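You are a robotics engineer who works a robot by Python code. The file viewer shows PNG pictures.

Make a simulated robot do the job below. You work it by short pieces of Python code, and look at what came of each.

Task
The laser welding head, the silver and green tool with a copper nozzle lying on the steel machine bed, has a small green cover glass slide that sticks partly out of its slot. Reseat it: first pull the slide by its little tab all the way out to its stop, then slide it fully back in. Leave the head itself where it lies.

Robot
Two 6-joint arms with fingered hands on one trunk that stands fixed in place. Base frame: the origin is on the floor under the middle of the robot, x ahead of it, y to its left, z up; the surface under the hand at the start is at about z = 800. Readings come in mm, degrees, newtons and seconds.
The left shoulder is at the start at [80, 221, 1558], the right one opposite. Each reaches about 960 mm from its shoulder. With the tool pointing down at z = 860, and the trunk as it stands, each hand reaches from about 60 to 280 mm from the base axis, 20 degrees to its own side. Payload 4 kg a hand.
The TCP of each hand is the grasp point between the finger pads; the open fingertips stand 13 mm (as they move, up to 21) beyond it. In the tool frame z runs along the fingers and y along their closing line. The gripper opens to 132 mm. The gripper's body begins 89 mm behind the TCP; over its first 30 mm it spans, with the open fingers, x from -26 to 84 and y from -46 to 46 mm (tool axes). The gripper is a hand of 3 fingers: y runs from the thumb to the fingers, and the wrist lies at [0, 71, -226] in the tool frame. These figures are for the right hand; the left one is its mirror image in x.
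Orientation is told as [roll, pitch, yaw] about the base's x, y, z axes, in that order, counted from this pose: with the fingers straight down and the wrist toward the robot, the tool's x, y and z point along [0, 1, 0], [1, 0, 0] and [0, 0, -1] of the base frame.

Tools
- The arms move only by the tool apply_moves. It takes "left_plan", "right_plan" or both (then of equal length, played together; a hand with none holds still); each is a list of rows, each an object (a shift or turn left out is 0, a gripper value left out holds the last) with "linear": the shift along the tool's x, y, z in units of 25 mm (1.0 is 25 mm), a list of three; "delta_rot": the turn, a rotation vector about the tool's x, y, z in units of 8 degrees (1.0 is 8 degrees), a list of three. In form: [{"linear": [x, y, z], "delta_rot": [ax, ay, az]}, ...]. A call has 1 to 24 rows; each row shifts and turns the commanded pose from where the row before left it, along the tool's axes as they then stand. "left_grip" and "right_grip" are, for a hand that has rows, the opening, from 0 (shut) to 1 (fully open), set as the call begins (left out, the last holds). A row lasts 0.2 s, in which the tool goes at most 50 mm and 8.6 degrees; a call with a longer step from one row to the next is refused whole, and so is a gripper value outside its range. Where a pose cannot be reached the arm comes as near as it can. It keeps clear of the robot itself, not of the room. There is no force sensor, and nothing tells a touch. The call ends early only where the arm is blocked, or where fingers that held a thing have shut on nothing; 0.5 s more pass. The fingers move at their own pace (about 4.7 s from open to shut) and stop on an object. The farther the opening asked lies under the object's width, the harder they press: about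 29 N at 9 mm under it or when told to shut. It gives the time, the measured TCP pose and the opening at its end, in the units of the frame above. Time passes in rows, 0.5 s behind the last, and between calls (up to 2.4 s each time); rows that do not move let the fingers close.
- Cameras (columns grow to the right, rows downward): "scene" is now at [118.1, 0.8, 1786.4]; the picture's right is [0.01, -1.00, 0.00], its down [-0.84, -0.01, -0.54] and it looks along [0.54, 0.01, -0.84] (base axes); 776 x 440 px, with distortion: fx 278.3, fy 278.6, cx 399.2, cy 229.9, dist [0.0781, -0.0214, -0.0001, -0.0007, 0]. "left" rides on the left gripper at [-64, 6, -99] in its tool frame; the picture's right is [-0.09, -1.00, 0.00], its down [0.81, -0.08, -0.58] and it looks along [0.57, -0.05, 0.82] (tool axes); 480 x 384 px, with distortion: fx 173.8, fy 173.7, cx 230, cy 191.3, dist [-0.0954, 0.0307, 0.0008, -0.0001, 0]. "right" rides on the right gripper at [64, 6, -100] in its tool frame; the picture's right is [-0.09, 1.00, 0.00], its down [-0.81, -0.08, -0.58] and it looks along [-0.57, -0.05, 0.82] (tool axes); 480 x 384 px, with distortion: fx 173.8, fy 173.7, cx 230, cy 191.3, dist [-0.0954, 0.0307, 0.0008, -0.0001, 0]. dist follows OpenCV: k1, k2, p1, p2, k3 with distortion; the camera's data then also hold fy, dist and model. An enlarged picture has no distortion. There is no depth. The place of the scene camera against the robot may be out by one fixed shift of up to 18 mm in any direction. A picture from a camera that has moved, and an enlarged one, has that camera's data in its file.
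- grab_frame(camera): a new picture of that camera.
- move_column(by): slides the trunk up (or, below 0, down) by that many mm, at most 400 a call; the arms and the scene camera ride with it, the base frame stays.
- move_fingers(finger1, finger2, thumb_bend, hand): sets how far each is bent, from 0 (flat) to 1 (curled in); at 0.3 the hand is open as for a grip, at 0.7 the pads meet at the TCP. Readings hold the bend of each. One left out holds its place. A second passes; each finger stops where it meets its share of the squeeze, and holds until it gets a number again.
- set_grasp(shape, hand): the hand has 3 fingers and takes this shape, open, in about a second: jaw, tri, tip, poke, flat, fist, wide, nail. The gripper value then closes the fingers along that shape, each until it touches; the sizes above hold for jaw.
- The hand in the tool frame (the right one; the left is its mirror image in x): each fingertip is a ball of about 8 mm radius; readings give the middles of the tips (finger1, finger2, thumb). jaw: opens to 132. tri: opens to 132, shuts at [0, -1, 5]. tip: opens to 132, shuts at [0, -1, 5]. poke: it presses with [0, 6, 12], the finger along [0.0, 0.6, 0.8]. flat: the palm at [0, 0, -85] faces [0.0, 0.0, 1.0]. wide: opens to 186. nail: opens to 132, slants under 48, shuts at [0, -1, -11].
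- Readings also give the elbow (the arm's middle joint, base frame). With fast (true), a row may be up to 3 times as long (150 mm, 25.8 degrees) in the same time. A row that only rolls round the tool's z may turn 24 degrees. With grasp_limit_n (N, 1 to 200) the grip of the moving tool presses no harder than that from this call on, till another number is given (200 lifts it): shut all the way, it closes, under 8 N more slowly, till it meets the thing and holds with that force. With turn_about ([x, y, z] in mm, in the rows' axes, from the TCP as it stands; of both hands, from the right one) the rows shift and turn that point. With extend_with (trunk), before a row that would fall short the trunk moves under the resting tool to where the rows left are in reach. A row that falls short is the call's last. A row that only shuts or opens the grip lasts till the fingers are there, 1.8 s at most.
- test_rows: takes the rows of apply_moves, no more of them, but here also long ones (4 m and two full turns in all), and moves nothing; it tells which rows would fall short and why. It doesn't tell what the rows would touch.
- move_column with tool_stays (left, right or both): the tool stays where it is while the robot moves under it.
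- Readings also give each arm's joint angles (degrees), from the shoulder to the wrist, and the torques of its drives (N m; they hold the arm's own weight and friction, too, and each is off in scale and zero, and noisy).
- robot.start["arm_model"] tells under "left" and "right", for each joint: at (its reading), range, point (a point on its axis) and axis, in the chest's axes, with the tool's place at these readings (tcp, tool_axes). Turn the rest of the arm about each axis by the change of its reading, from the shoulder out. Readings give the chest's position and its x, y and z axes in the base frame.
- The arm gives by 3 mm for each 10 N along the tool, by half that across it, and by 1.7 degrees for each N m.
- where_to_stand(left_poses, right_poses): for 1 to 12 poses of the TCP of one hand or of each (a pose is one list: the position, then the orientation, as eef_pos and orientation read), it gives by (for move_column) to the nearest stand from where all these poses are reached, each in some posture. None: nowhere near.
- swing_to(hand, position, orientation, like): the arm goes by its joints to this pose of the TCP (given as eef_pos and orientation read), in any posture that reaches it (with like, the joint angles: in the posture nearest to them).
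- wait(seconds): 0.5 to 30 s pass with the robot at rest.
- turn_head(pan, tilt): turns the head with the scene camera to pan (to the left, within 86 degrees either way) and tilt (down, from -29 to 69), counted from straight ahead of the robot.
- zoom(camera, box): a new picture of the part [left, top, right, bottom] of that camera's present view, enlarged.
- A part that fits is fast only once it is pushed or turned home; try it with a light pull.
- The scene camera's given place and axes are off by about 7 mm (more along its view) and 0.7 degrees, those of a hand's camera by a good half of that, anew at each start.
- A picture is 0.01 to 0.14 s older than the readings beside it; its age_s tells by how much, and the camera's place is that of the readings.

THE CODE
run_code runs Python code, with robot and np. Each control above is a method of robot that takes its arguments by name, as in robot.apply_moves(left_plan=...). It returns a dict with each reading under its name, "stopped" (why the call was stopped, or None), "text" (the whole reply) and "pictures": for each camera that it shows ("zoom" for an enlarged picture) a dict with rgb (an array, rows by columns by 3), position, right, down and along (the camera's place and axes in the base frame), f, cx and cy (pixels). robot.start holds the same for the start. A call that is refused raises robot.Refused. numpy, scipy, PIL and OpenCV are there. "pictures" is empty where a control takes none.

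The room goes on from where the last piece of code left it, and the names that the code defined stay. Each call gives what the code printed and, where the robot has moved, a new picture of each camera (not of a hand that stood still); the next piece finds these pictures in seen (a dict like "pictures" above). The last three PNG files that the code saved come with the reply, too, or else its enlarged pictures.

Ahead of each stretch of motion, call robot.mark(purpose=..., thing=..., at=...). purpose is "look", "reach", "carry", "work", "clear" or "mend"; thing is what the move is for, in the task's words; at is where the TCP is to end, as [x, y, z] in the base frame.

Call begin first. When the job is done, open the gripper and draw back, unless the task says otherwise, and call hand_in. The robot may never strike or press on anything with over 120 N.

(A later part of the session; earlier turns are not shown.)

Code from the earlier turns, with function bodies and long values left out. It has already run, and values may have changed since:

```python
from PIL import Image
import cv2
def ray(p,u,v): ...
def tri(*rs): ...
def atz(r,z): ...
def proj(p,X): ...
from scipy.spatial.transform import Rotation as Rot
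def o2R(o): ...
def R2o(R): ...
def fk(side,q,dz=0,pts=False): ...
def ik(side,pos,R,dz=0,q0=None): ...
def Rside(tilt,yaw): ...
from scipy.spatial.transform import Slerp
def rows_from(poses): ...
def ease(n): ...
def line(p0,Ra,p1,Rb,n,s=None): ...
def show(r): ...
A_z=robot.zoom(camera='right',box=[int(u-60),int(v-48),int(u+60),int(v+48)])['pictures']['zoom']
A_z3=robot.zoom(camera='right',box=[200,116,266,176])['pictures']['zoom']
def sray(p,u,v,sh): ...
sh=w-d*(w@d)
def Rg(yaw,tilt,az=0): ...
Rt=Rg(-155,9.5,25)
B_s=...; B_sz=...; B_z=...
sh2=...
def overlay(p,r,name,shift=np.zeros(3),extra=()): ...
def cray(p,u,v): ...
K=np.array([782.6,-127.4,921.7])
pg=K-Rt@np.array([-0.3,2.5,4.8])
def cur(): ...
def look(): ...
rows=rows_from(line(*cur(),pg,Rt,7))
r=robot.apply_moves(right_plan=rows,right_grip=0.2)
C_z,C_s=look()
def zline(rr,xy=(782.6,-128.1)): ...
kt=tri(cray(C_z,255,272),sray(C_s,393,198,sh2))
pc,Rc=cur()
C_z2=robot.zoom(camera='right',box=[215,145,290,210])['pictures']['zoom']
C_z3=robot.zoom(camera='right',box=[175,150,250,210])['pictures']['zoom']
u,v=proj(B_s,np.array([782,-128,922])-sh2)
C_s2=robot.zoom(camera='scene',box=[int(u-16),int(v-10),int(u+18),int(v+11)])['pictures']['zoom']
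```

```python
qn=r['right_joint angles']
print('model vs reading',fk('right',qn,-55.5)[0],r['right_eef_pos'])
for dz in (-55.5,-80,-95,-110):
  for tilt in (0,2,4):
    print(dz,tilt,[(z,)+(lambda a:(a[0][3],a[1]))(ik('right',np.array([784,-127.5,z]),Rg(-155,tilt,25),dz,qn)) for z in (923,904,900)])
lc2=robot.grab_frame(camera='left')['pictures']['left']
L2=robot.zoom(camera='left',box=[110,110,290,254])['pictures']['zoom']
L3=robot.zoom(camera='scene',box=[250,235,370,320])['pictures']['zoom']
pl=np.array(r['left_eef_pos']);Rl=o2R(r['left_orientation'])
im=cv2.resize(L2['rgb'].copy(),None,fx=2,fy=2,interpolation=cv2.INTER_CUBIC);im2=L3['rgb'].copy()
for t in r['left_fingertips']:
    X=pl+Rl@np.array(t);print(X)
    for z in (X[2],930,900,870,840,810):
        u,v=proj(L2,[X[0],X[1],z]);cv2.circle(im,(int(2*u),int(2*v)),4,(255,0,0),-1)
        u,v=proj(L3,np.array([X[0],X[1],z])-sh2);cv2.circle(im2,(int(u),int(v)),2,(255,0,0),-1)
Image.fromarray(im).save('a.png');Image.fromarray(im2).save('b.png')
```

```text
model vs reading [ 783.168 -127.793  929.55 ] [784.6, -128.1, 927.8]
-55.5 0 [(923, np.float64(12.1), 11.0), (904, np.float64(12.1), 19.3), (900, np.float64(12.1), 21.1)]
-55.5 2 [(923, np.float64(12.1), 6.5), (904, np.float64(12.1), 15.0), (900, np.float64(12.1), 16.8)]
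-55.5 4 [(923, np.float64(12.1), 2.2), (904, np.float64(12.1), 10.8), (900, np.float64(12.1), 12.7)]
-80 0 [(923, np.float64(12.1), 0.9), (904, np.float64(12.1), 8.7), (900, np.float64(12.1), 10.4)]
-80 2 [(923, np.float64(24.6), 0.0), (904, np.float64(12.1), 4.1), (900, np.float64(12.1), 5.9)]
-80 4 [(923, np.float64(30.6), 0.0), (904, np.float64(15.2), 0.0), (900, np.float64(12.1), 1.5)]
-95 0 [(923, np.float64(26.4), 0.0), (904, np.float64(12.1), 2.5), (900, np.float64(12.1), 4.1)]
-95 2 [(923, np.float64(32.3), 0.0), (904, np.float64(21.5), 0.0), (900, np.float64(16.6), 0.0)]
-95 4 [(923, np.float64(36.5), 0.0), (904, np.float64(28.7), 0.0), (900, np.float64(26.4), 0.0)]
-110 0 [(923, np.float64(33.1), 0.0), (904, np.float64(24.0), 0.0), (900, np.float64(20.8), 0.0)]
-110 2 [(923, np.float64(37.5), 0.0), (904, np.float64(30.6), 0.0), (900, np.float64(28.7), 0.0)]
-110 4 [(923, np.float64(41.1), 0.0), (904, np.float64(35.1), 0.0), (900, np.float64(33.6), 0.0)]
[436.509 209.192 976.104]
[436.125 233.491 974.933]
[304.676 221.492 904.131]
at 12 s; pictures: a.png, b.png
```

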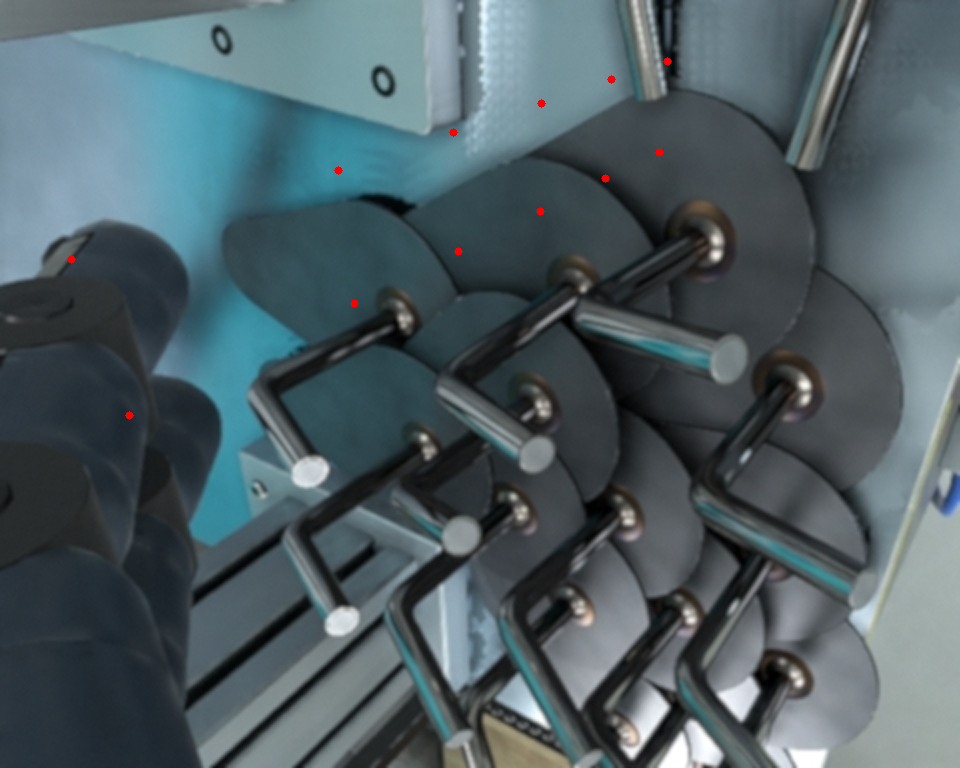

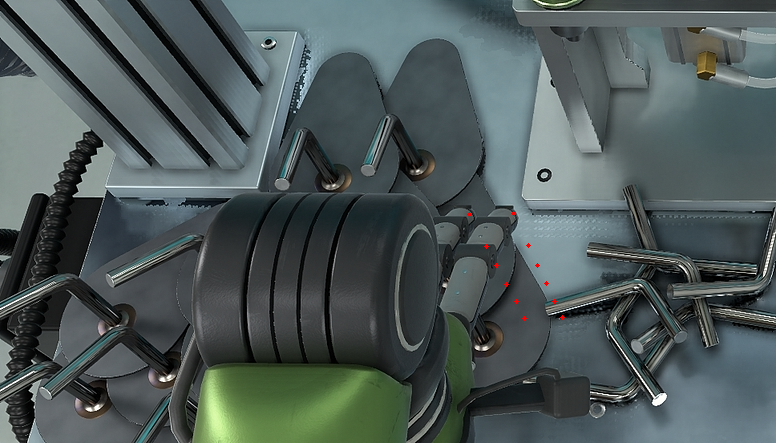

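```python
print('rod end',tri(ray(L2,155,235),sray(L3,368,169,sh2)),tri(ray(L2,171,310),sray(L3,283,184,sh2)))
print('rod bend',tri(ray(L2,131,193),sray(L3,390,121,sh2)),'foot',tri(ray(L2,199,157),sray(L3,418,165,sh2)))
for z in (890,905,920):
    print(z,[atz(ray(L2,u/2,v/2),z) for u,v in ((729,358),(537,453),(865,585))])
print('bed edge',atz(sray(L3,700,420,sh2),800),atz(ray(L2,470,215),800))
```

```text
rod end (array([501.9, 325.1, 891.8]), [0.3, 0.3]) (array([486.4, 371.6, 901.7]), [0.5, 0.5])
rod bend (array([548.2, 325.6, 867.5]), [0.2, 0.2]) foot (array([547.4, 324.2, 801.7]), [0.7, 0.7])
890 [array([377.4, 242.6, 890. ]), array([422.1, 285.5, 890. ]), array([339.1, 284.2, 890. ])]
905 [array([372.2, 233.7, 905. ]), array([412.3, 272.2, 905. ]), array([337.8, 271. , 905. ])]
920 [array([367. , 224.8, 920. ]), array([402.4, 258.8, 920. ]), array([336.6, 257.8, 920. ])]
bed edge [374.8 117.4 800. ] [340.1 295.8 800. ]
at 12 s; pictures: none, as the robot has not moved
```

```python
Rt=Rg(-155,2.5,25)
pg=np.array([783,-127.5,920.])-Rt@np.array([-0.3,2.3,4.8]);print(pg)
robot.mark(purpose='reach',thing='tab of the cover glass slide',at=pg.round(1).tolist())
r=robot.move_column(by=-45,tool_stays='right');show(r)
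if r['stopped'] is None:
    rows=rows_from(line(*cur(),pg,Rt,5))
    t=robot.test_rows(right_plan=rows)['text'];print(t)
    if t.startswith('every'):
        r=robot.apply_moves(right_plan=rows);show(r)
B_s=robot.grab_frame(camera='scene')['pictures']['scene']
D_z,D_s=look()
```

```text
[ 785.02  -126.889  924.896]
{'stopped': None, 'time': 12.9, 'left_eef_pos': [369.5, 221.4, 899.9], 'right_eef_pos': [784.5, -127.9, 927.7], 'right_orientation': [0.1, 9.2, -155.1], 'right_finger_gap': 25.5, 'right_shape': 'tip', 'right_bend': [0.62, 0.62, 0.62], 'right_fingertips': [[11.9, 21.3, 6.7], [-12.1, 20.7, 4.9], [0.2, -21.6, 4.0]], 'right_joint angles': [-4.6, 39.4, 0.0, 48.8, 22.6, -42.9, 149.4], 'right_joint torques': [-0.31, 17.65, 0.63, 7.17, 0.32, 0.05, 0.02], 'right_elbow': [344.7, -197.7, 1189.0], 'chest position': [3.4, -0.0, 1454.8]}
every row is in reach
right fingertips at the last pose, as now bent (base frame): [[770.0, -146.0, 918.0], [760.0, -124.0, 919.0], [804.0, -117.0, 922.0]]
{'stopped': None, 'time': 14.6, 'left_eef_pos': [369.5, 219.7, 898.4], 'right_eef_pos': [784.9, -126.4, 924.5], 'right_orientation': [-0.1, 2.7, -154.8], 'right_finger_gap': 25.6, 'right_shape': 'tip', 'right_bend': [0.62, 0.62, 0.62], 'right_fingertips': [[11.9, 21.3, 6.7], [-12.2, 22.1, 4.3], [0.2, -21.6, 4.0]], 'right_joint angles': [-5.4, 45.9, 0.0, 38.2, 19.2, -44.6, 151.2], 'right_joint torques': [-0.46, 18.71, 0.72, 6.38, 0.52, 0.11, -0.04], 'right_elbow': [375.7, -190.0, 1222.9], "right joints allow a turn about the tool's z of": [10.0, -20.0], 'chest position': [3.1, -0.1, 1454.9]}
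at 15 s; pictures: scene, right, left, 065_zoom.png, 066_zoom.png
```

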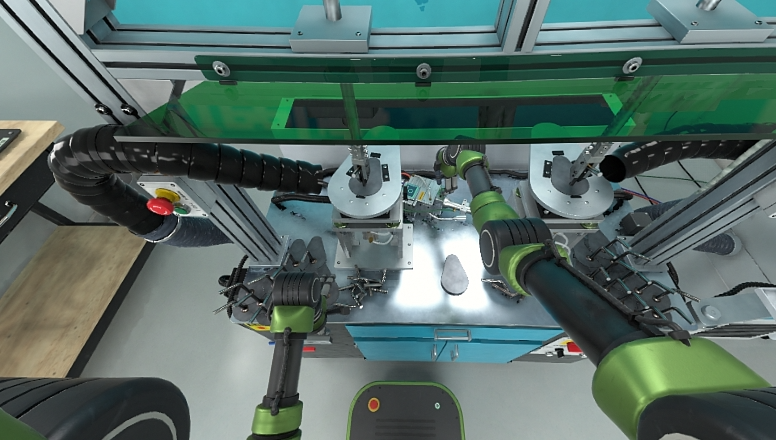

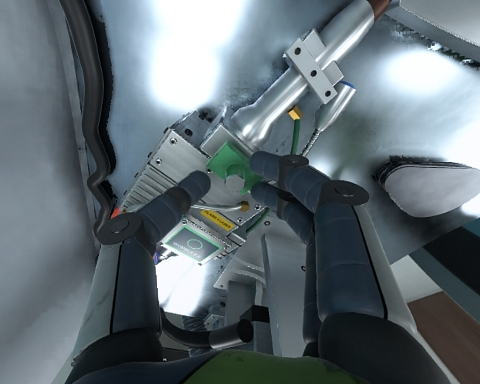

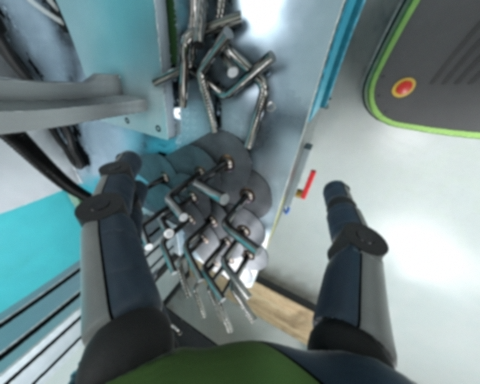

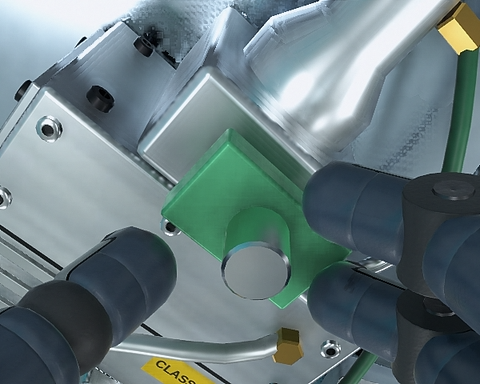

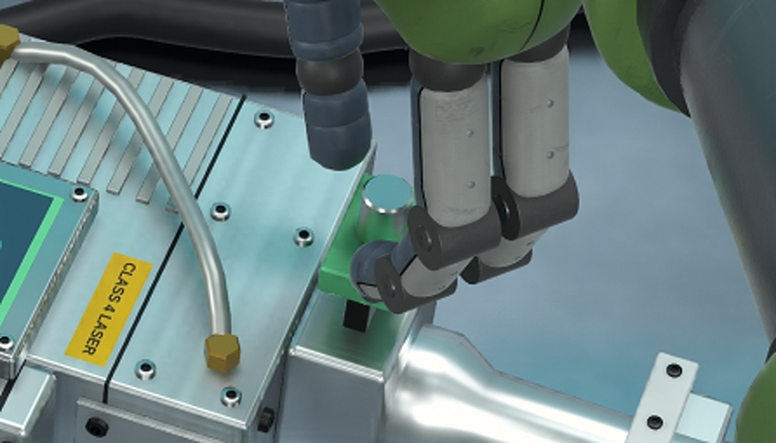

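```python
def vrows(dzs,dxy=(0,0)):
    Rc=cur()[1];n=len(dzs)
    return [{'linear':(Rc.T@np.array([dxy[0]/n,dxy[1]/n,d])/25).tolist()} for d in dzs]
robot.mark(purpose='reach',thing='tab of the cover glass slide',at=[785,-126.5,925.3])
r=robot.apply_moves(right_plan=vrows([0.8,0,0,0,0]),right_grip=0.0,grasp_limit_n=20);show(r)
E_z,E_s=look()
```

```text
{'stopped': None, 'time': 17.0, 'left_eef_pos': [371.2, 220.6, 897.0], 'right_eef_pos': [786.6, -125.3, 923.9], 'right_orientation': [0.0, 2.9, -154.9], 'right_finger_gap': 2.2, 'right_shape': 'tip', 'right_bend': [0.69, 0.73, 0.71], 'right_fingertips': [[12.6, 10.1, 3.8], [-12.4, 0.6, 1.8], [0.1, -7.0, 3.1]], 'right_joint angles': [-5.5, 45.9, 0.0, 38.1, 19.1, -44.3, 151.3], 'right_joint torques': [1.22, 18.4, 0.53, 7.04, -0.04, -0.69, 0.03], 'right_elbow': [375.7, -190.0, 1222.9], "right joints allow a turn about the tool's z of": [10.0, -20.0], 'chest position': [4.6, 0.0, 1456.6]}
at 17 s; pictures: scene, right, 069_zoom.png, 070_zoom.png
```

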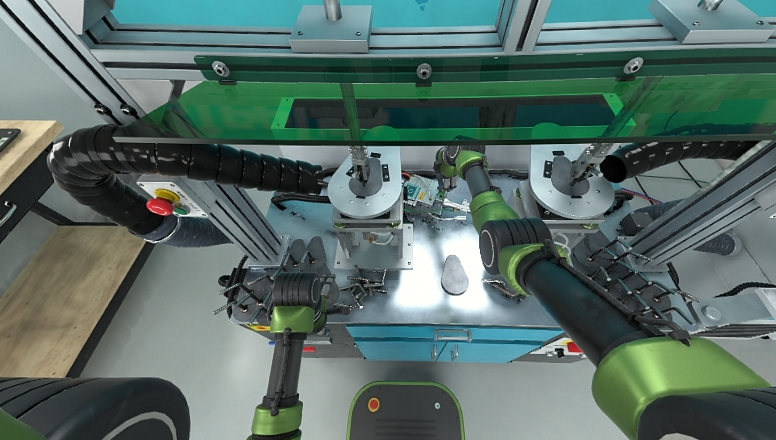

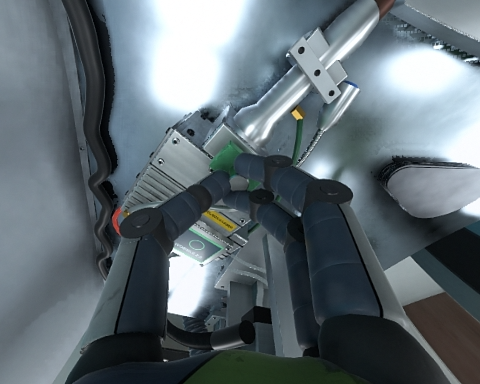

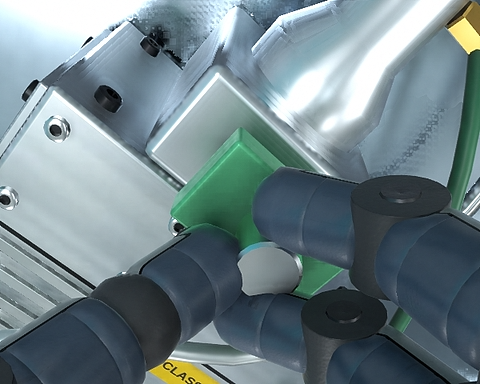

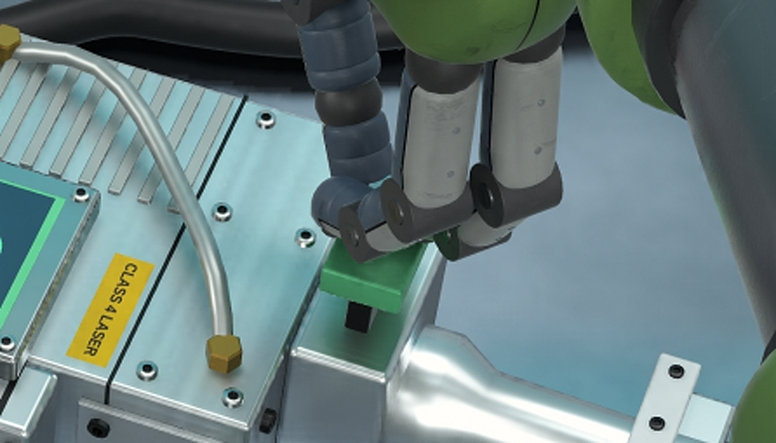

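```python
robot.mark(purpose='work',thing='cover glass slide, pulled out by its tab',at=[785.5,-126,937])
r=robot.apply_moves(right_plan=vrows([1.5,2.5,2.5,2.5,2,1]));show(r)
F_z,F_s=look()
```

```text
{'stopped': None, 'time': 18.7, 'left_eef_pos': [371.2, 220.6, 897.0], 'right_eef_pos': [786.9, -124.9, 936.2], 'right_orientation': [0.1, 2.9, -155.0], 'right_finger_gap': 1.8, 'right_shape': 'tip', 'right_bend': [0.69, 0.73, 0.71], 'right_fingertips': [[12.6, 10.1, 3.8], [-12.0, 1.0, 3.7], [0.1, -7.0, 3.1]], 'right_joint angles': [-5.5, 45.2, 0.0, 41.5, 18.3, -46.8, 152.5], 'right_joint torques': [1.11, 18.8, 0.63, 7.34, 0.07, -0.57, 0.07], 'right_elbow': [369.7, -193.6, 1219.1], "right joints allow a turn about the tool's z of": [10.0, -30.0], 'chest position': [4.6, -0.1, 1456.7]}
at 19 s; pictures: scene, right, 073_zoom.png, 074_zoom.png
```

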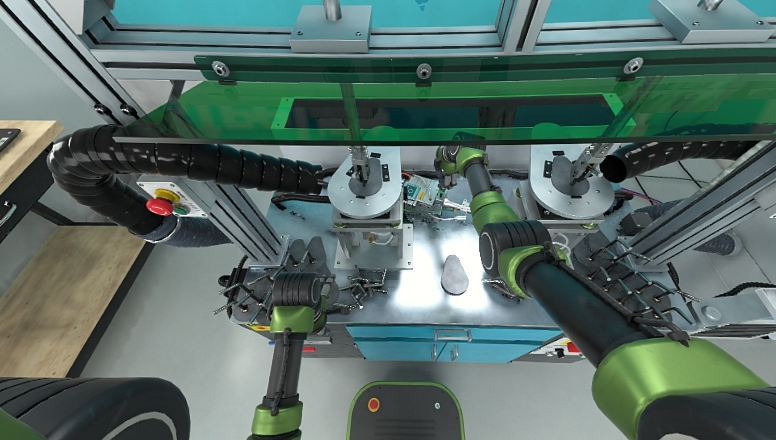

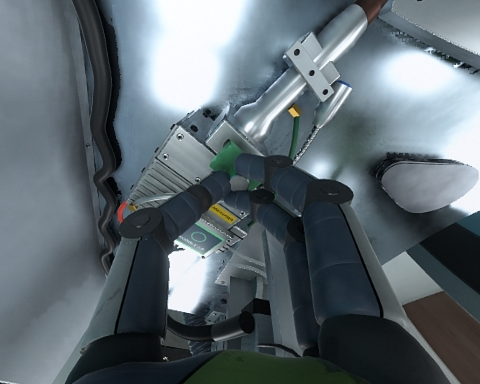

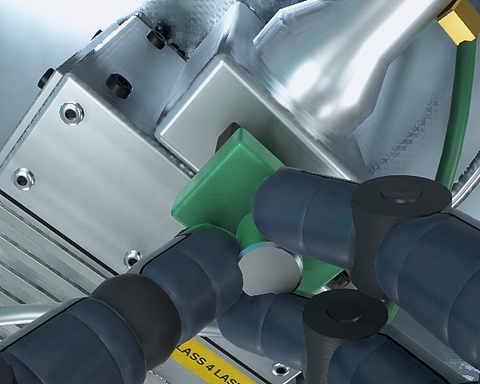

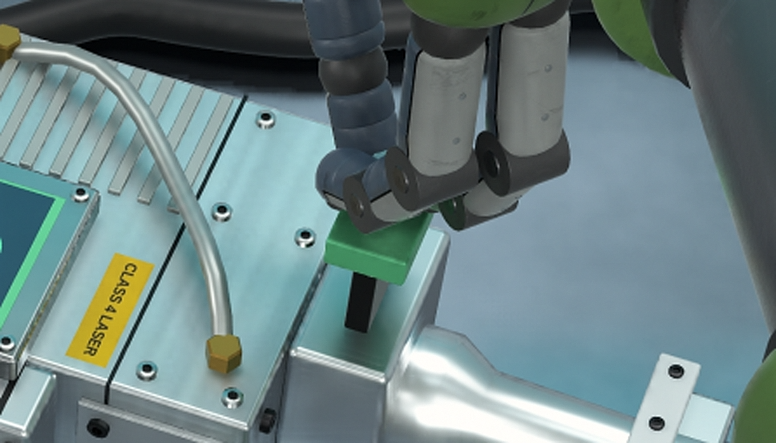

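```python
def track(ref,img,box,rng=(25,120)):
    x0,y0,x1,y1=box;T=ref['rgb'][y0:y1,x0:x1]
    X0,Y0=max(x0-rng[0],0),max(y0-rng[1],0)
    S=img['rgb'][Y0:y1+rng[1],X0:x1+rng[0]]
    m=cv2.matchTemplate(np.ascontiguousarray(S),np.ascontiguousarray(T),cv2.TM_CCOEFF_NORMED);_,mx,_,(u,v)=cv2.minMaxLoc(m)
    def sub(a,b,c): return 0.5*(a-c)/(a-2*b+c)
    du=sub(*m[v,u-1:u+2]) if 0<u<m.shape[1]-1 else 0;dv=sub(*m[v-1:v+2,u]) if 0<v<m.shape[0]-1 else 0
    return np.array([u+du+X0-x0,v+dv+Y0-y0,mx])
def capv(img):
    a=img['rgb'].astype(float);m=(a[...,1]-a[...,0]>35)&(a[...,1]-a[...,2]>18);m[:,:305]=0;m[:,470:]=0
    n,l,st,_=cv2.connectedComponentsWithStats(m.astype(np.uint8));k=1+np.argmax(st[1:,4]);m=l==k
    x0=st[k,0];return float(np.mean([np.nonzero(m[:,x])[0].max() for x in range(x0+6,x0+22)]))
HB=[(200,328,250,412),(640,345,700,435)]
def head(img): return [track(F_s,img,b,(12,12))[:2].round(1) for b in HB]
print(capv(E_s),capv(F_s),head(E_s))
prev=capv(F_s);log=[]
for i in range(6):
    robot.mark(purpose='work',thing='cover glass slide, pulled out to its stop',at=(cur()[0]+[0,0,5]).round(1).tolist())
    r=robot.apply_moves(right_plan=vrows([1.5,2,1.5]))
    G_z,G_s=look();c=capv(G_s);h=head(G_s);log.append((G_z,G_s))
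    print(r['right_eef_pos'],r['stopped'],'cap moved',round((prev-c)/2.42,1),'head',h,'slip',track(F_z,G_z,(168,165,235,225),(25,30)).round(1),r['right_joint torques'],r['right_fingertips'])
    done=(prev-c)/2.42<3.5 or max(np.abs(x).max() for x in h)>1.5 or r['stopped']
    prev=c
    if done: break
Image.fromarray(G_z['rgb']).save('a.png');Image.fromarray(G_s['rgb']).save('b.png')
```

```text
294.1875 265.5 [array([0.2, 0. ]), array([0.2, 0.1])]
[787.7, -124.5, 941.4] None cap moved 4.8 head [array([-0.1,  0. ]), array([-0.1,  0. ])] slip [ 5.  -4.5  0.9] [1.2, 19.1, 0.58, 7.99, 0.13, -0.55, -0.02] [[12.6, 10.1, 3.8], [-12.3, 1.7, 3.3], [0.1, -7.0, 3.1]]
[786.2, -125.8, 945.3] None cap moved 4.5 head [array([-0.1,  0.1]), array([-0.1,  0.1])] slip [0.2 0.1 0.9] [1.07, 18.65, 0.71, 7.63, 0.1, -0.6, 0.07] [[12.6, 10.1, 3.8], [-11.5, 1.1, 3.6], [0.1, -7.0, 3.1]]
[788.2, -125.3, 950.0] None cap moved 5.0 head [array([0. , 0.1]), array([0.1, 0.1])] slip [1.  0.1 0.9] [1.27, 18.63, 0.5, 7.16, 0.09, -0.65, 0.08] [[12.6, 10.1, 3.8], [-12.3, 1.5, 2.6], [0.1, -7.0, 3.1]]
[786.5, -125.1, 955.8] None cap moved 5.4 head [array([-0.1,  0.1]), array([-0. ,  0.1])] slip [-1.   2.9  0.9] [1.18, 18.25, 0.95, 7.14, 0.12, -0.65, 0.05] [[12.6, 10.1, 3.8], [-12.3, 1.5, 2.6], [0.1, -7.0, 3.1]]
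[786.5, -125.3, 959.9] None cap moved 4.3 head [array([1. , 0.2]), array([1.1, 0.3])] slip [1.7 0.2 0.9] [0.8, 19.48, 0.38, 8.13, 0.14, -0.63, 0.06] [[12.6, 10.1, 3.8], [-12.3, 1.5, 2.6], [0.1, -7.0, 3.1]]
[786.2, -125.5, 960.3] None cap moved -2.2 head [array([-0.5,  4.8]), array([1.3, 8. ])] slip [ 4.2 -0.6  0.9] [1.08, 24.04, 0.36, 10.75, 0.34, -0.01, -0.08] [[12.6, 10.1, 3.8], [-11.3, 2.7, 4.0], [-0.3, -5.9, 2.6]]
at 24 s; pictures: scene, right, a.png, b.png
```

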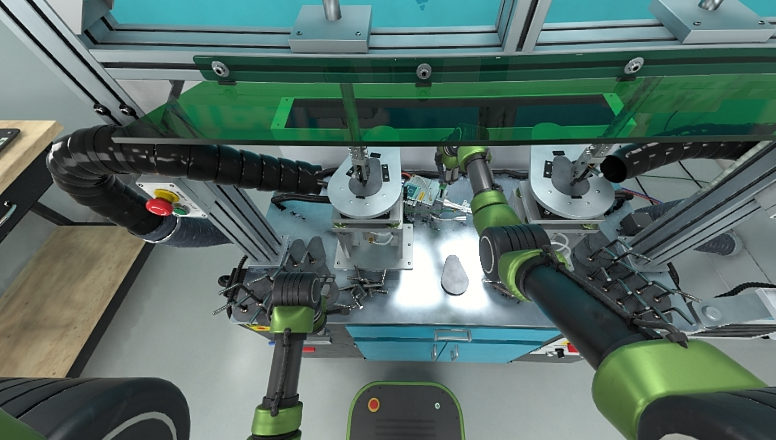

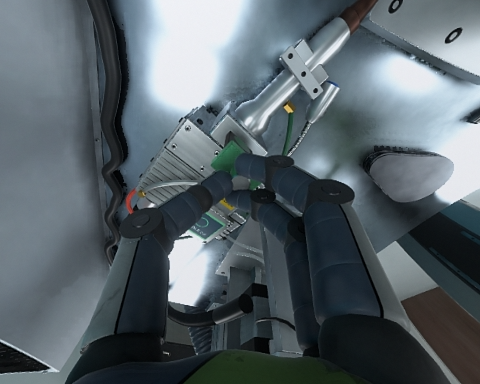

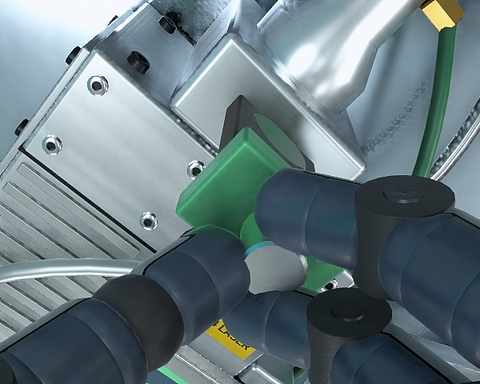

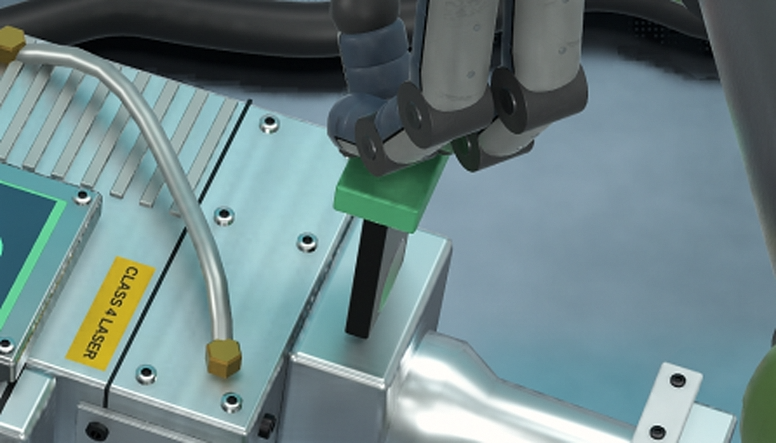

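```python
robot.mark(purpose='work',thing='cover glass slide, pushed back in',at=(cur()[0]+[0,0,-47]).round(1).tolist())
r=robot.apply_moves(right_plan=vrows(list(-52*np.diff(ease(14)))));show(r)
H_z,H_s=look();print(capv(H_s),head(H_s),track(F_z,H_z,(168,165,235,225),(25,30)))
```

```text
{'stopped': None, 'time': 27.4, 'left_eef_pos': [370.7, 220.7, 897.1], 'right_eef_pos': [786.4, -125.7, 914.6], 'right_orientation': [0.2, 2.7, -154.7], 'right_finger_gap': 3.4, 'right_shape': 'tip', 'right_bend': [0.69, 0.73, 0.73], 'right_fingertips': [[12.6, 10.1, 3.8], [-11.9, 1.0, 2.5], [-0.3, -4.5, 2.8]], 'right_joint angles': [-5.5, 47.1, 0.0, 34.4, 19.8, -42.0, 150.1], 'right_joint torques': [1.59, 18.03, 0.59, 5.51, 0.01, -0.14, -0.09], 'right_elbow': [380.3, -193.2, 1230.1], "right joints allow a turn about the tool's z of": [10.0, -20.0], 'chest position': [2.7, 1.3, 1455.6]}
360.5625 [array([-0.2,  4.2]), array([0.7, 8. ])] [15.389  4.007  0.865]
at 27 s; pictures: scene, right, 096_zoom.png, 097_zoom.png
```

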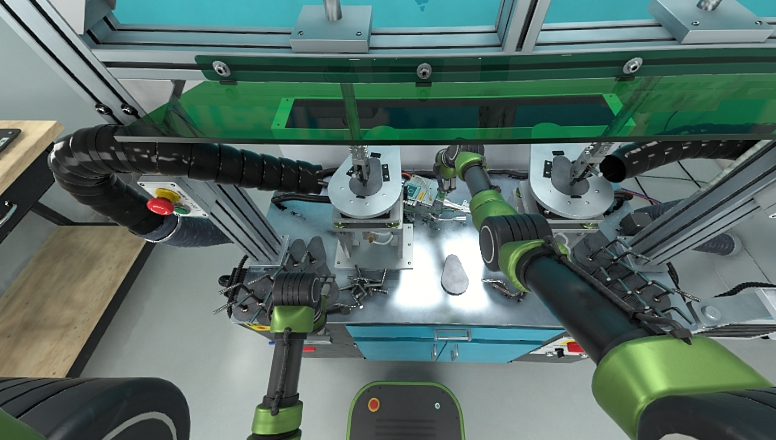

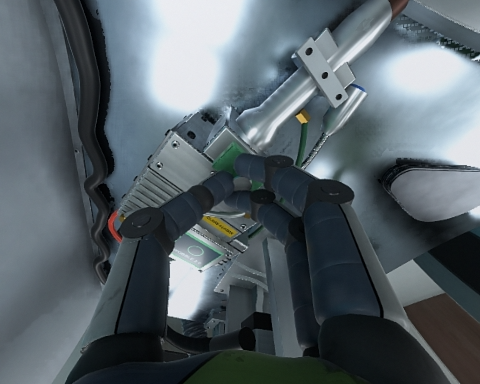

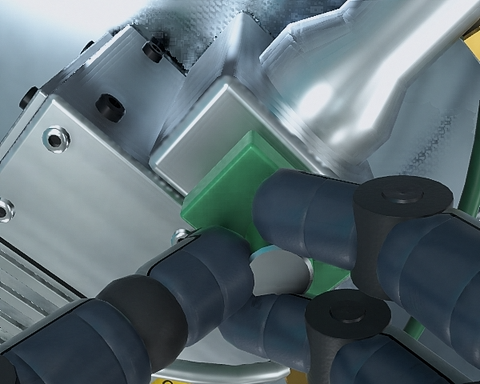

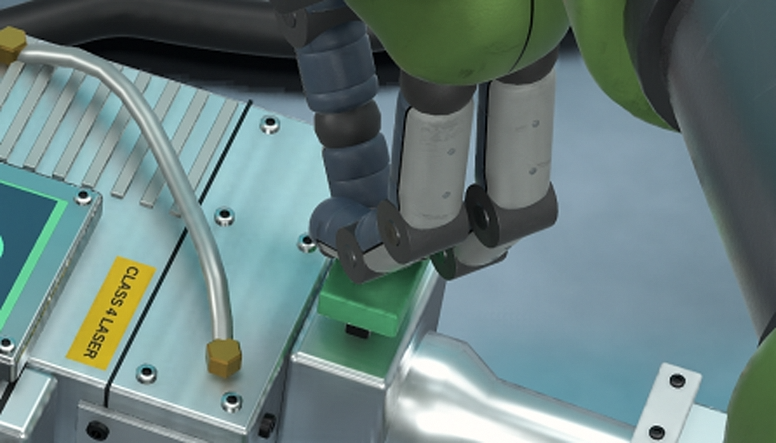

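```python
robot.mark(purpose='work',thing='cover glass slide, pressed home',at=(cur()[0]+[-2,0,-10]).round(1).tolist())
rows=vrows([-2,-3,-3,-2,-1.5,-1],(-2,0.3))
t=robot.test_rows(right_plan=rows)['text'];print(t)
if t.startswith('every'):
    r=robot.apply_moves(right_plan=rows);show(r)
I_z,I_s=look();print(head(I_s),track(F_z,I_z,(168,165,235,225),(25,30)),track(H_s,I_s,(322,290,400,322),(25,40)))
```

```text
every row is in reach
right fingertips at the last pose, as now bent (base frame): [[778.0, -141.0, 899.0], [776.0, -115.0, 901.0], [787.0, -123.0, 902.0]]
{'stopped': None, 'time': 28.8, 'left_eef_pos': [370.3, 221.8, 899.5], 'right_eef_pos': [787.1, -124.9, 908.4], 'right_orientation': [0.3, 3.0, -154.7], 'right_finger_gap': 3.3, 'right_shape': 'tip', 'right_bend': [0.7, 0.74, 0.74], 'right_fingertips': [[11.9, 10.9, 3.8], [-11.9, 1.0, 2.5], [-0.3, -4.5, 2.8]], 'right_joint angles': [-5.5, 48.0, 0.0, 31.1, 20.9, -39.5, 148.7], 'right_joint torques': [1.48, 12.3, 0.85, 2.06, -0.03, -0.91, -0.02], 'right_elbow': [384.9, -191.4, 1233.4], "right joints allow a turn about the tool's z of": [10.0, -10.0], 'chest position': [3.8, 2.0, 1455.9]}
[array([-0.4,  4. ]), array([0.1, 8. ])] [9.061 6.674 0.861] [-1.642 15.717  0.943]
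at 29 s; pictures: scene, right, 101_zoom.png, 102_zoom.png
```

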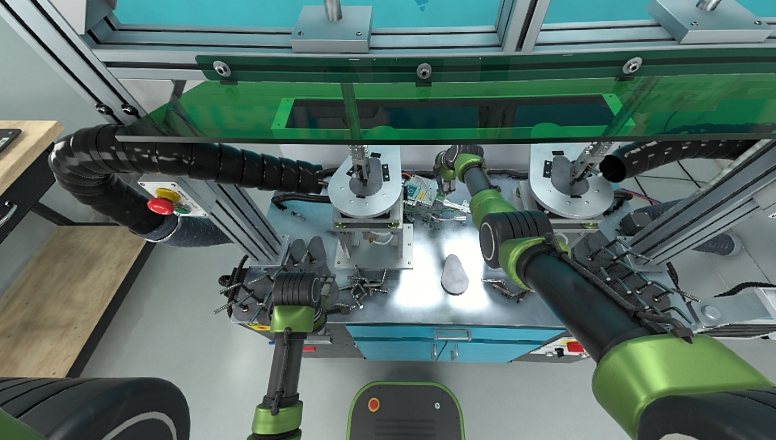

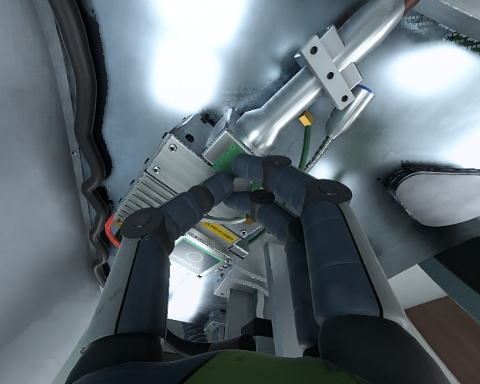

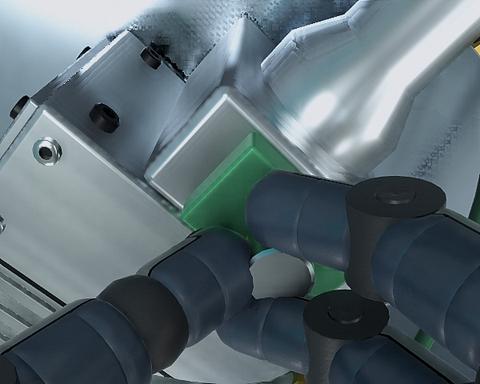

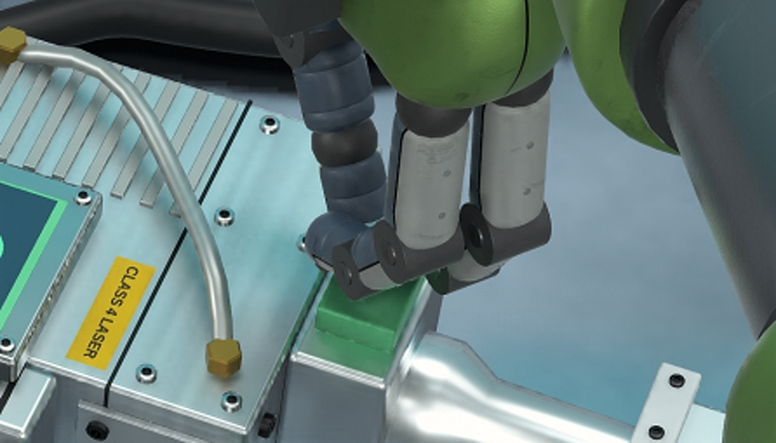

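```python
u,v=proj(B_s,np.array([762,-120,886])-sh2)
J_s=robot.zoom(camera='scene',box=[int(u-9),int(v-6),int(u+10),int(v+6)])['pictures']['zoom']
J_z=robot.zoom(camera='right',box=[196,124,252,174])['pictures']['zoom']
Image.fromarray(J_s['rgb']).resize((1164,664),Image.LANCZOS).save('a.png');Image.fromarray(J_z['rgb']).resize((960,768),Image.LANCZOS).save('b.png')
```

```text
at 29 s; pictures: a.png, b.png
```

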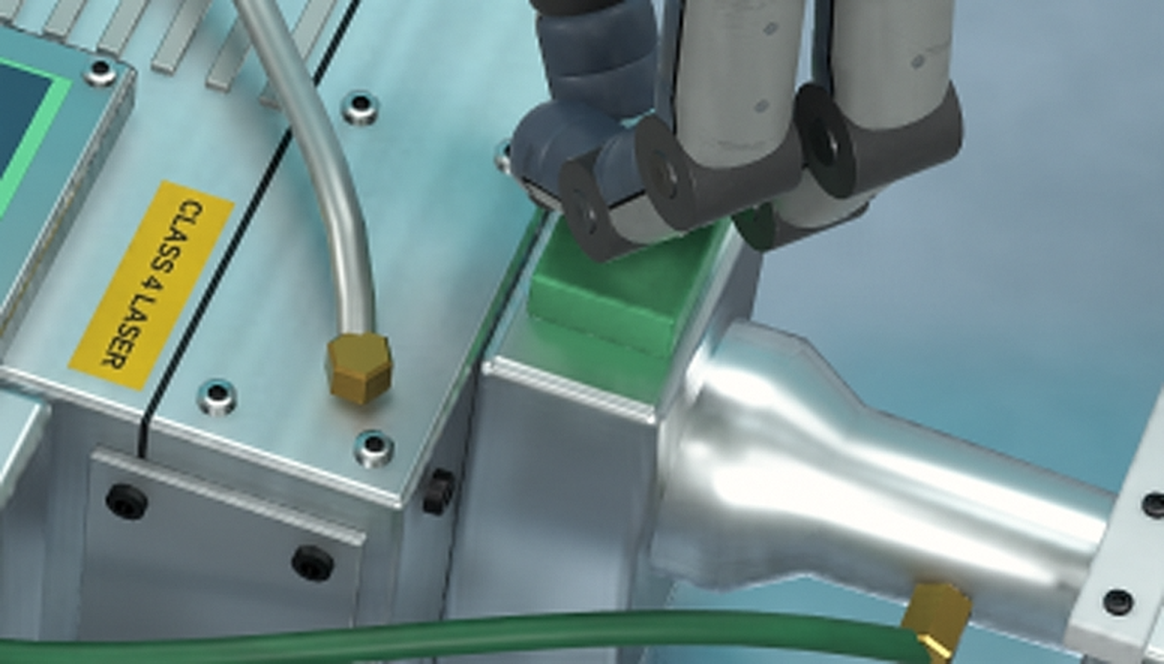

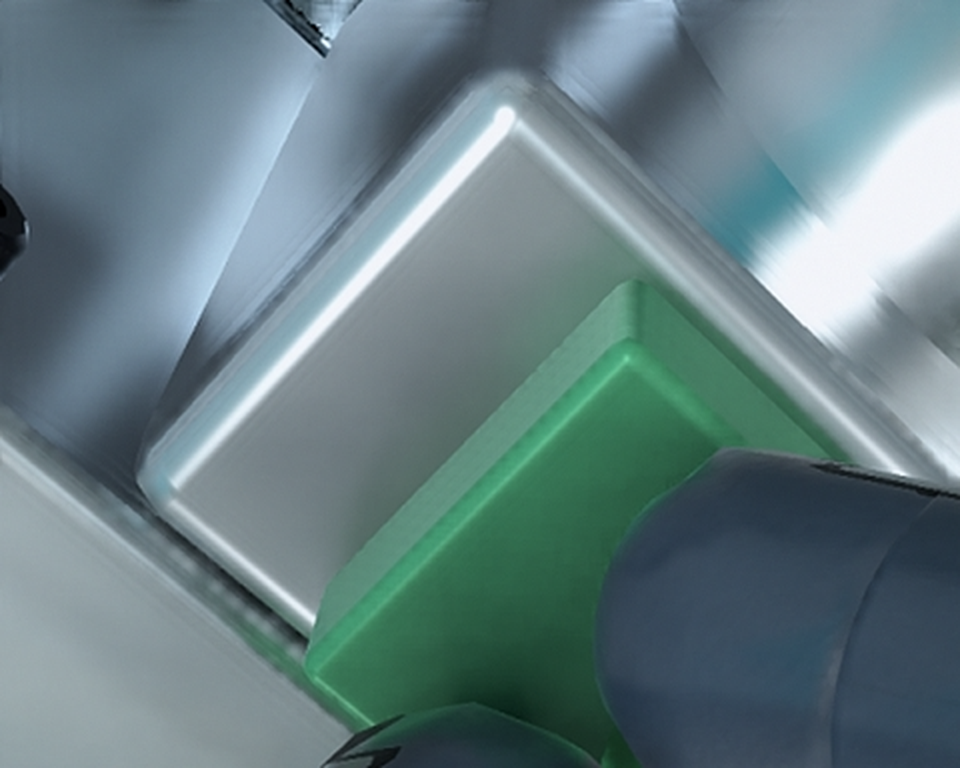

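```python
z=881
FR,FL=atz(ray(J_z,507/2,112/2),z),atz(ray(J_z,172/2,490/2),z)
cFR,cFL=atz(ray(J_z,636/2,274/2),z),atz(ray(J_z,320/2,595/2),z)
e2=(FL-FR)/np.linalg.norm(FL-FR);e1=np.cross(e2,[0,0,1])
print('far margin',(FR-cFR)@e1,(FL-cFL)@e1,'right',(cFR-FR)@e2,'left',(FL-cFL)@e2)
NL,NR=atz(sray(J_s,489/1.5,364/1.5,sh2),z),atz(sray(J_s,654/1.5,416/1.5,sh2),z)
cNL,cNR=atz(sray(J_s,527/1.5,312/1.5,sh2),z),atz(sray(J_s,672/1.5,358/1.5,sh2),z)
e2=(NL-NR)/np.linalg.norm(NL-NR);e1=np.cross(e2,[0,0,1])
print('near margin',(cNL-NL)@e1,(cNR-NR)@e1,'right',(cNR-NR)@e2,'left',(NL-cNL)@e2)
a,b=atz(ray(A_z3,184,361),z),atz(ray(A_z3,313,349),z)
print('near margin from above',(np.array([768.9,-110.4,z])-a)@e1,(np.array([760.2,-131.2,z])-b)@e1)
```

```text
far margin 9.70880569641828 9.333955680309314 right 1.519569659211287 left 0.7051747003552357
near margin 12.077756421757819 11.918435241950206 right 0.9332209724597975 left 2.1302112141023177
near margin from above 9.834771545938965 9.707238915071603
at 29 s; pictures: none, as the robot has not moved
```

```python
def crop(p,b,s): return np.array(Image.fromarray(p['rgb']).crop(b).resize(((b[2]-b[0])*s,(b[3]-b[1])*s),Image.LANCZOS))
Image.fromarray(np.hstack([crop(G_s,(285,285,415,395),5),crop(I_s,(285,285,415,395),5)])).save('a.png')
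Image.fromarray(crop(G_z,(160,20,370,200),5)).save('b.png')
FR,FL=atz(ray(G_z,231,37),z),atz(ray(G_z,173,102),z)
sR,sL=atz(ray(G_z,240,95),z),atz(ray(G_z,226,110),z)
e2=(FL-FR)/np.linalg.norm(FL-FR);e1=np.cross(e2,[0,0,1]);print('slide far margin',(FR-sR)@e1,(FL-sL)@e1)
NL,NR=atz(sray(G_s,294,350,sh2),z),atz(sray(G_s,386,380,sh2),z);s_=atz(sray(G_s,355,336,sh2),z)
e2=(NL-NR)/np.linalg.norm(NL-NR);e1=np.cross(e2,[0,0,1]);print('slide near margin',(s_-NL)@e1)
```

```text
slide far margin 13.166708690962572 13.27477122797293
slide near margin 11.570875425372428
at 29 s; pictures: a.png, b.png
```

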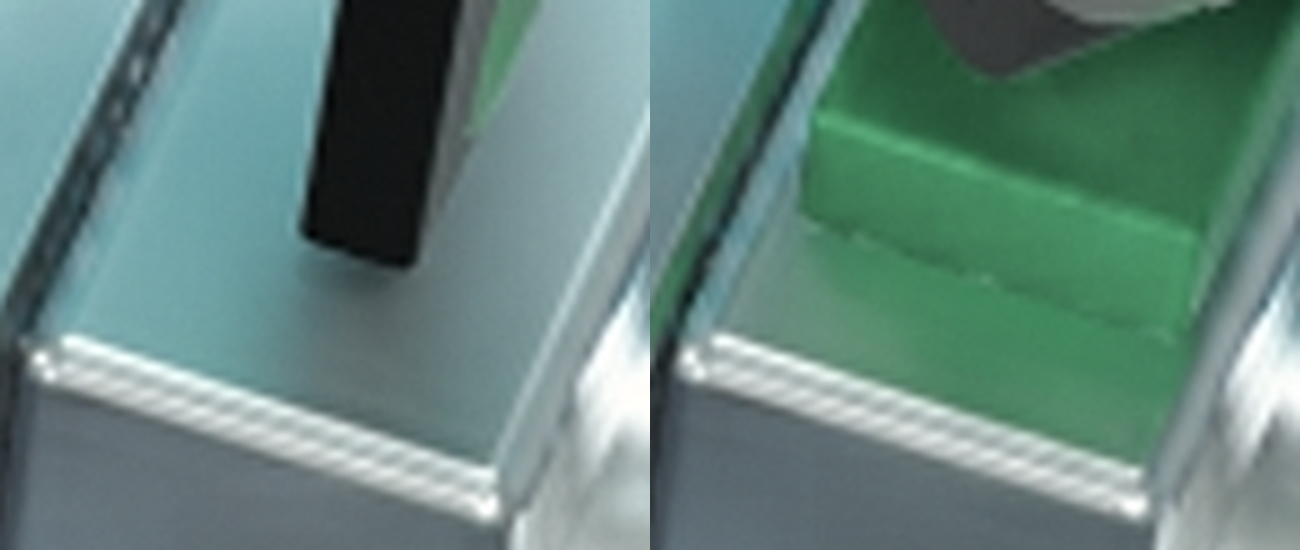

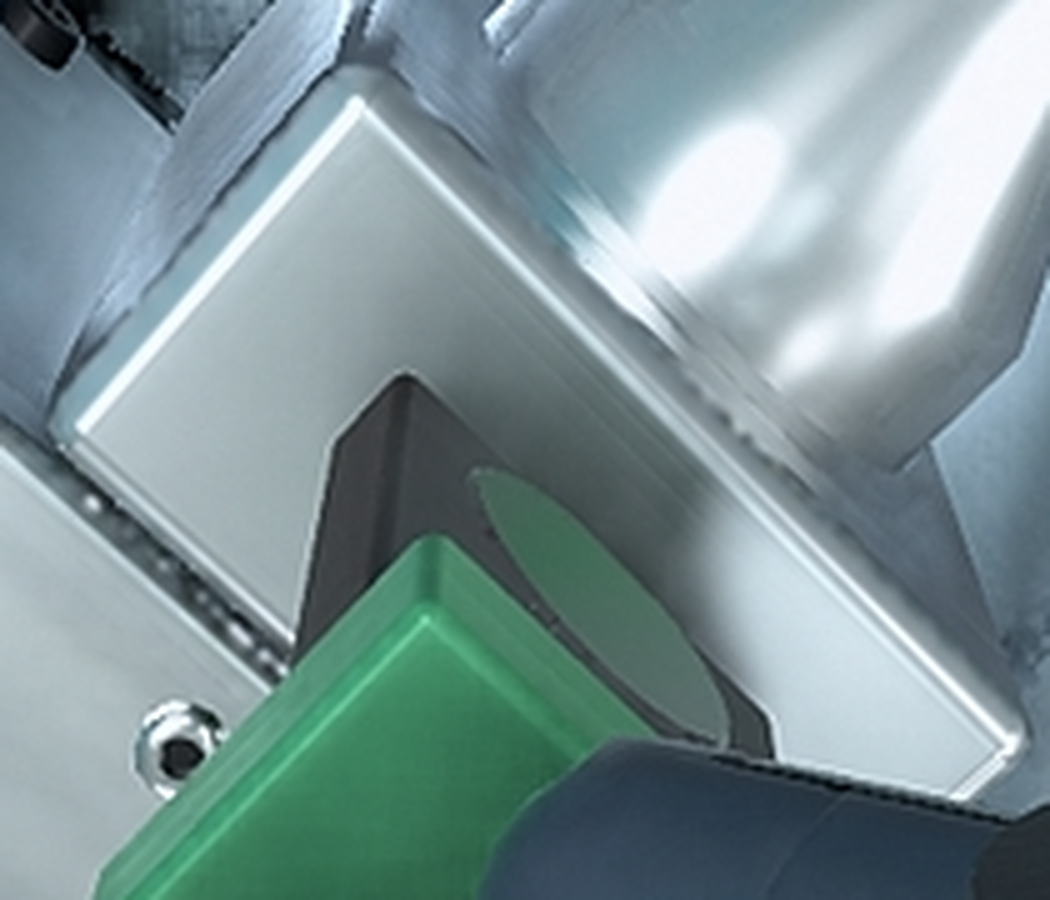

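```python
robot.mark(purpose='work',thing='cover glass slide, pressed home',at=(cur()[0]+[0,0,-1]).round(1).tolist())
r=robot.apply_moves(right_plan=vrows([-1.5,-2,-1.5]));show(r)
K_z,K_s=look();print(head(K_s),track(F_z,K_z,(168,165,235,225),(25,30)),track(I_s,K_s,(318,306,396,345),(25,40)))
```

```text
{'stopped': None, 'time': 29.7, 'left_eef_pos': [369.8, 221.8, 899.7], 'right_eef_pos': [786.4, -125.9, 907.2], 'right_orientation': [0.5, 3.3, -154.7], 'right_finger_gap': 3.4, 'right_shape': 'tip', 'right_bend': [0.7, 0.74, 0.74], 'right_fingertips': [[11.9, 9.1, 3.1], [-11.8, 1.3, 1.9], [-0.3, -4.5, 2.8]], 'right_joint angles': [-5.5, 48.7, 0.0, 29.3, 21.3, -38.4, 148.2], 'right_joint torques': [1.26, 8.56, 0.76, -0.21, -0.18, -1.0, -0.06], 'right_elbow': [386.2, -191.2, 1236.8], "right joints allow a turn about the tool's z of": [10.0, -10.0], 'chest position': [-0.6, 1.3, 1455.7]}
[array([-0.7,  3.2]), array([-0.7,  8. ])] [9.974 8.948 0.847] [-0.841 -0.93   0.972]
at 30 s; pictures: scene, 107_zoom.png, 108_zoom.png
```

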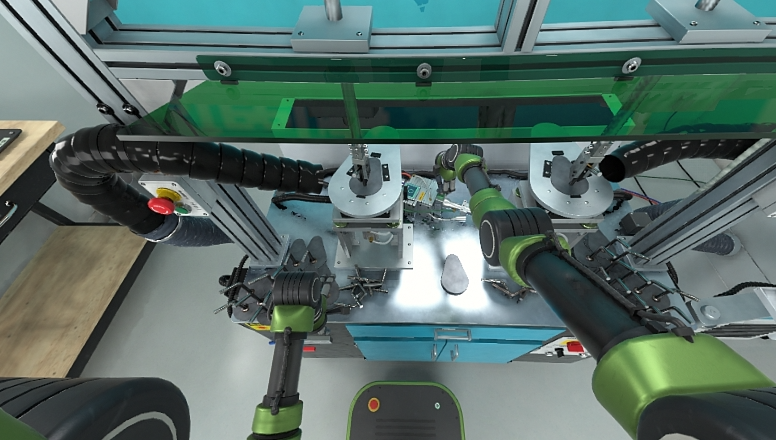

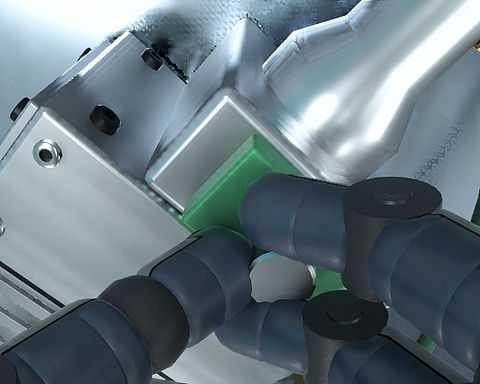

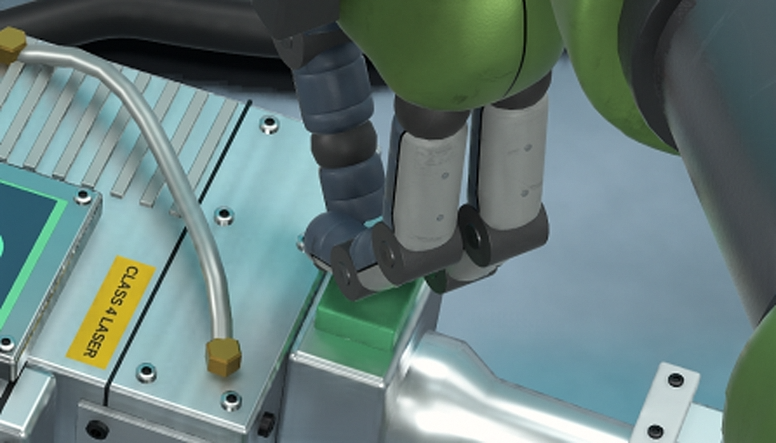

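```python
robot.mark(purpose='clear',thing='cover glass slide',at=[700,-140,1000])
r=robot.apply_moves(right_plan=vrows([3,3,2]));show(r)
pc,Rc=cur()
pts=[pc,pc,pc,pc+[0,0,0.5],pc+[0,0,2],pc+[0,0,6],pc+[0,0,14],pc+[0,0,26],pc+[-2,0,40]]
poses=[(p,Rc) for p in pts]
Re=Rg(-150,12,15);a=pts[-1];b=pc+[-12,-2,90];c=np.array([700,-140,1000.])
sl=Slerp([0,1],Rot.from_matrix([Rc,Re]))
for t in (0.15,0.31,0.47,0.62,0.75,0.86,0.95,1.0):
    poses.append(((1-t)**2*a+2*t*(1-t)*b+t*t*c,sl(t).as_matrix()))
rows=rows_from(poses)
t=robot.test_rows(right_plan=rows)['text'];print(t)
if t.startswith('every'):
    r=robot.apply_moves(right_plan=rows,right_grip=0.7);show(r)
M_z,M_s=look();print(head(M_s),track(I_s,M_s,(318,306,396,345),(25,40)))
```

```text
{'stopped': None, 'time': 30.6, 'left_eef_pos': [370.6, 220.7, 899.1], 'right_eef_pos': [786.2, -125.9, 907.7], 'right_orientation': [0.2, 3.0, -154.7], 'right_finger_gap': 3.3, 'right_shape': 'tip', 'right_bend': [0.7, 0.74, 0.74], 'right_fingertips': [[12.0, 8.8, 3.2], [-11.8, 1.3, 1.9], [-0.3, -4.5, 2.8]], 'right_joint angles': [-5.5, 47.4, 0.0, 32.3, 20.6, -40.1, 149.1], 'right_joint torques': [0.92, 13.86, 0.51, 3.69, -0.05, -1.13, 0.12], 'right_elbow': [381.0, -194.4, 1230.1], "right joints allow a turn about the tool's z of": [10.0, -10.0], 'chest position': [4.3, 1.1, 1455.6]}
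every row is in reach
right fingertips at the last pose, as now bent (base frame): [[696.0, -154.0, 995.0], [690.0, -130.0, 997.0], [701.0, -138.0, 998.0]]
{'stopped': None, 'time': 35.5, 'left_eef_pos': [369.9, 219.4, 899.0], 'right_eef_pos': [697.9, -139.2, 999.4], 'right_orientation': [2.7, 11.4, -150.1], 'right_finger_gap': 92.8, 'right_shape': 'tip', 'right_bend': [0.42, 0.42, 0.42], 'right_fingertips': [[11.9, 54.3, 5.5], [-11.4, 55.2, 4.9], [-0.3, -55.6, 3.4]], 'right_joint angles': [-3.8, 22.5, 0.0, 87.9, 20.5, -63.0, 151.6], 'right_joint torques': [0.05, 14.32, 0.05, 7.58, 0.39, 0.23, 0.03], 'right_elbow': [257.1, -207.6, 1124.3], "right joints allow a turn about the tool's z of": [10.0, -100.0], 'chest position': [2.0, 0.9, 1455.1]}
[array([-0.9,  9.1]), array([12.,  8.])] [-8.916 39.115  0.526]
at 35 s; pictures: scene, right, 113_zoom.png, 114_zoom.png
```

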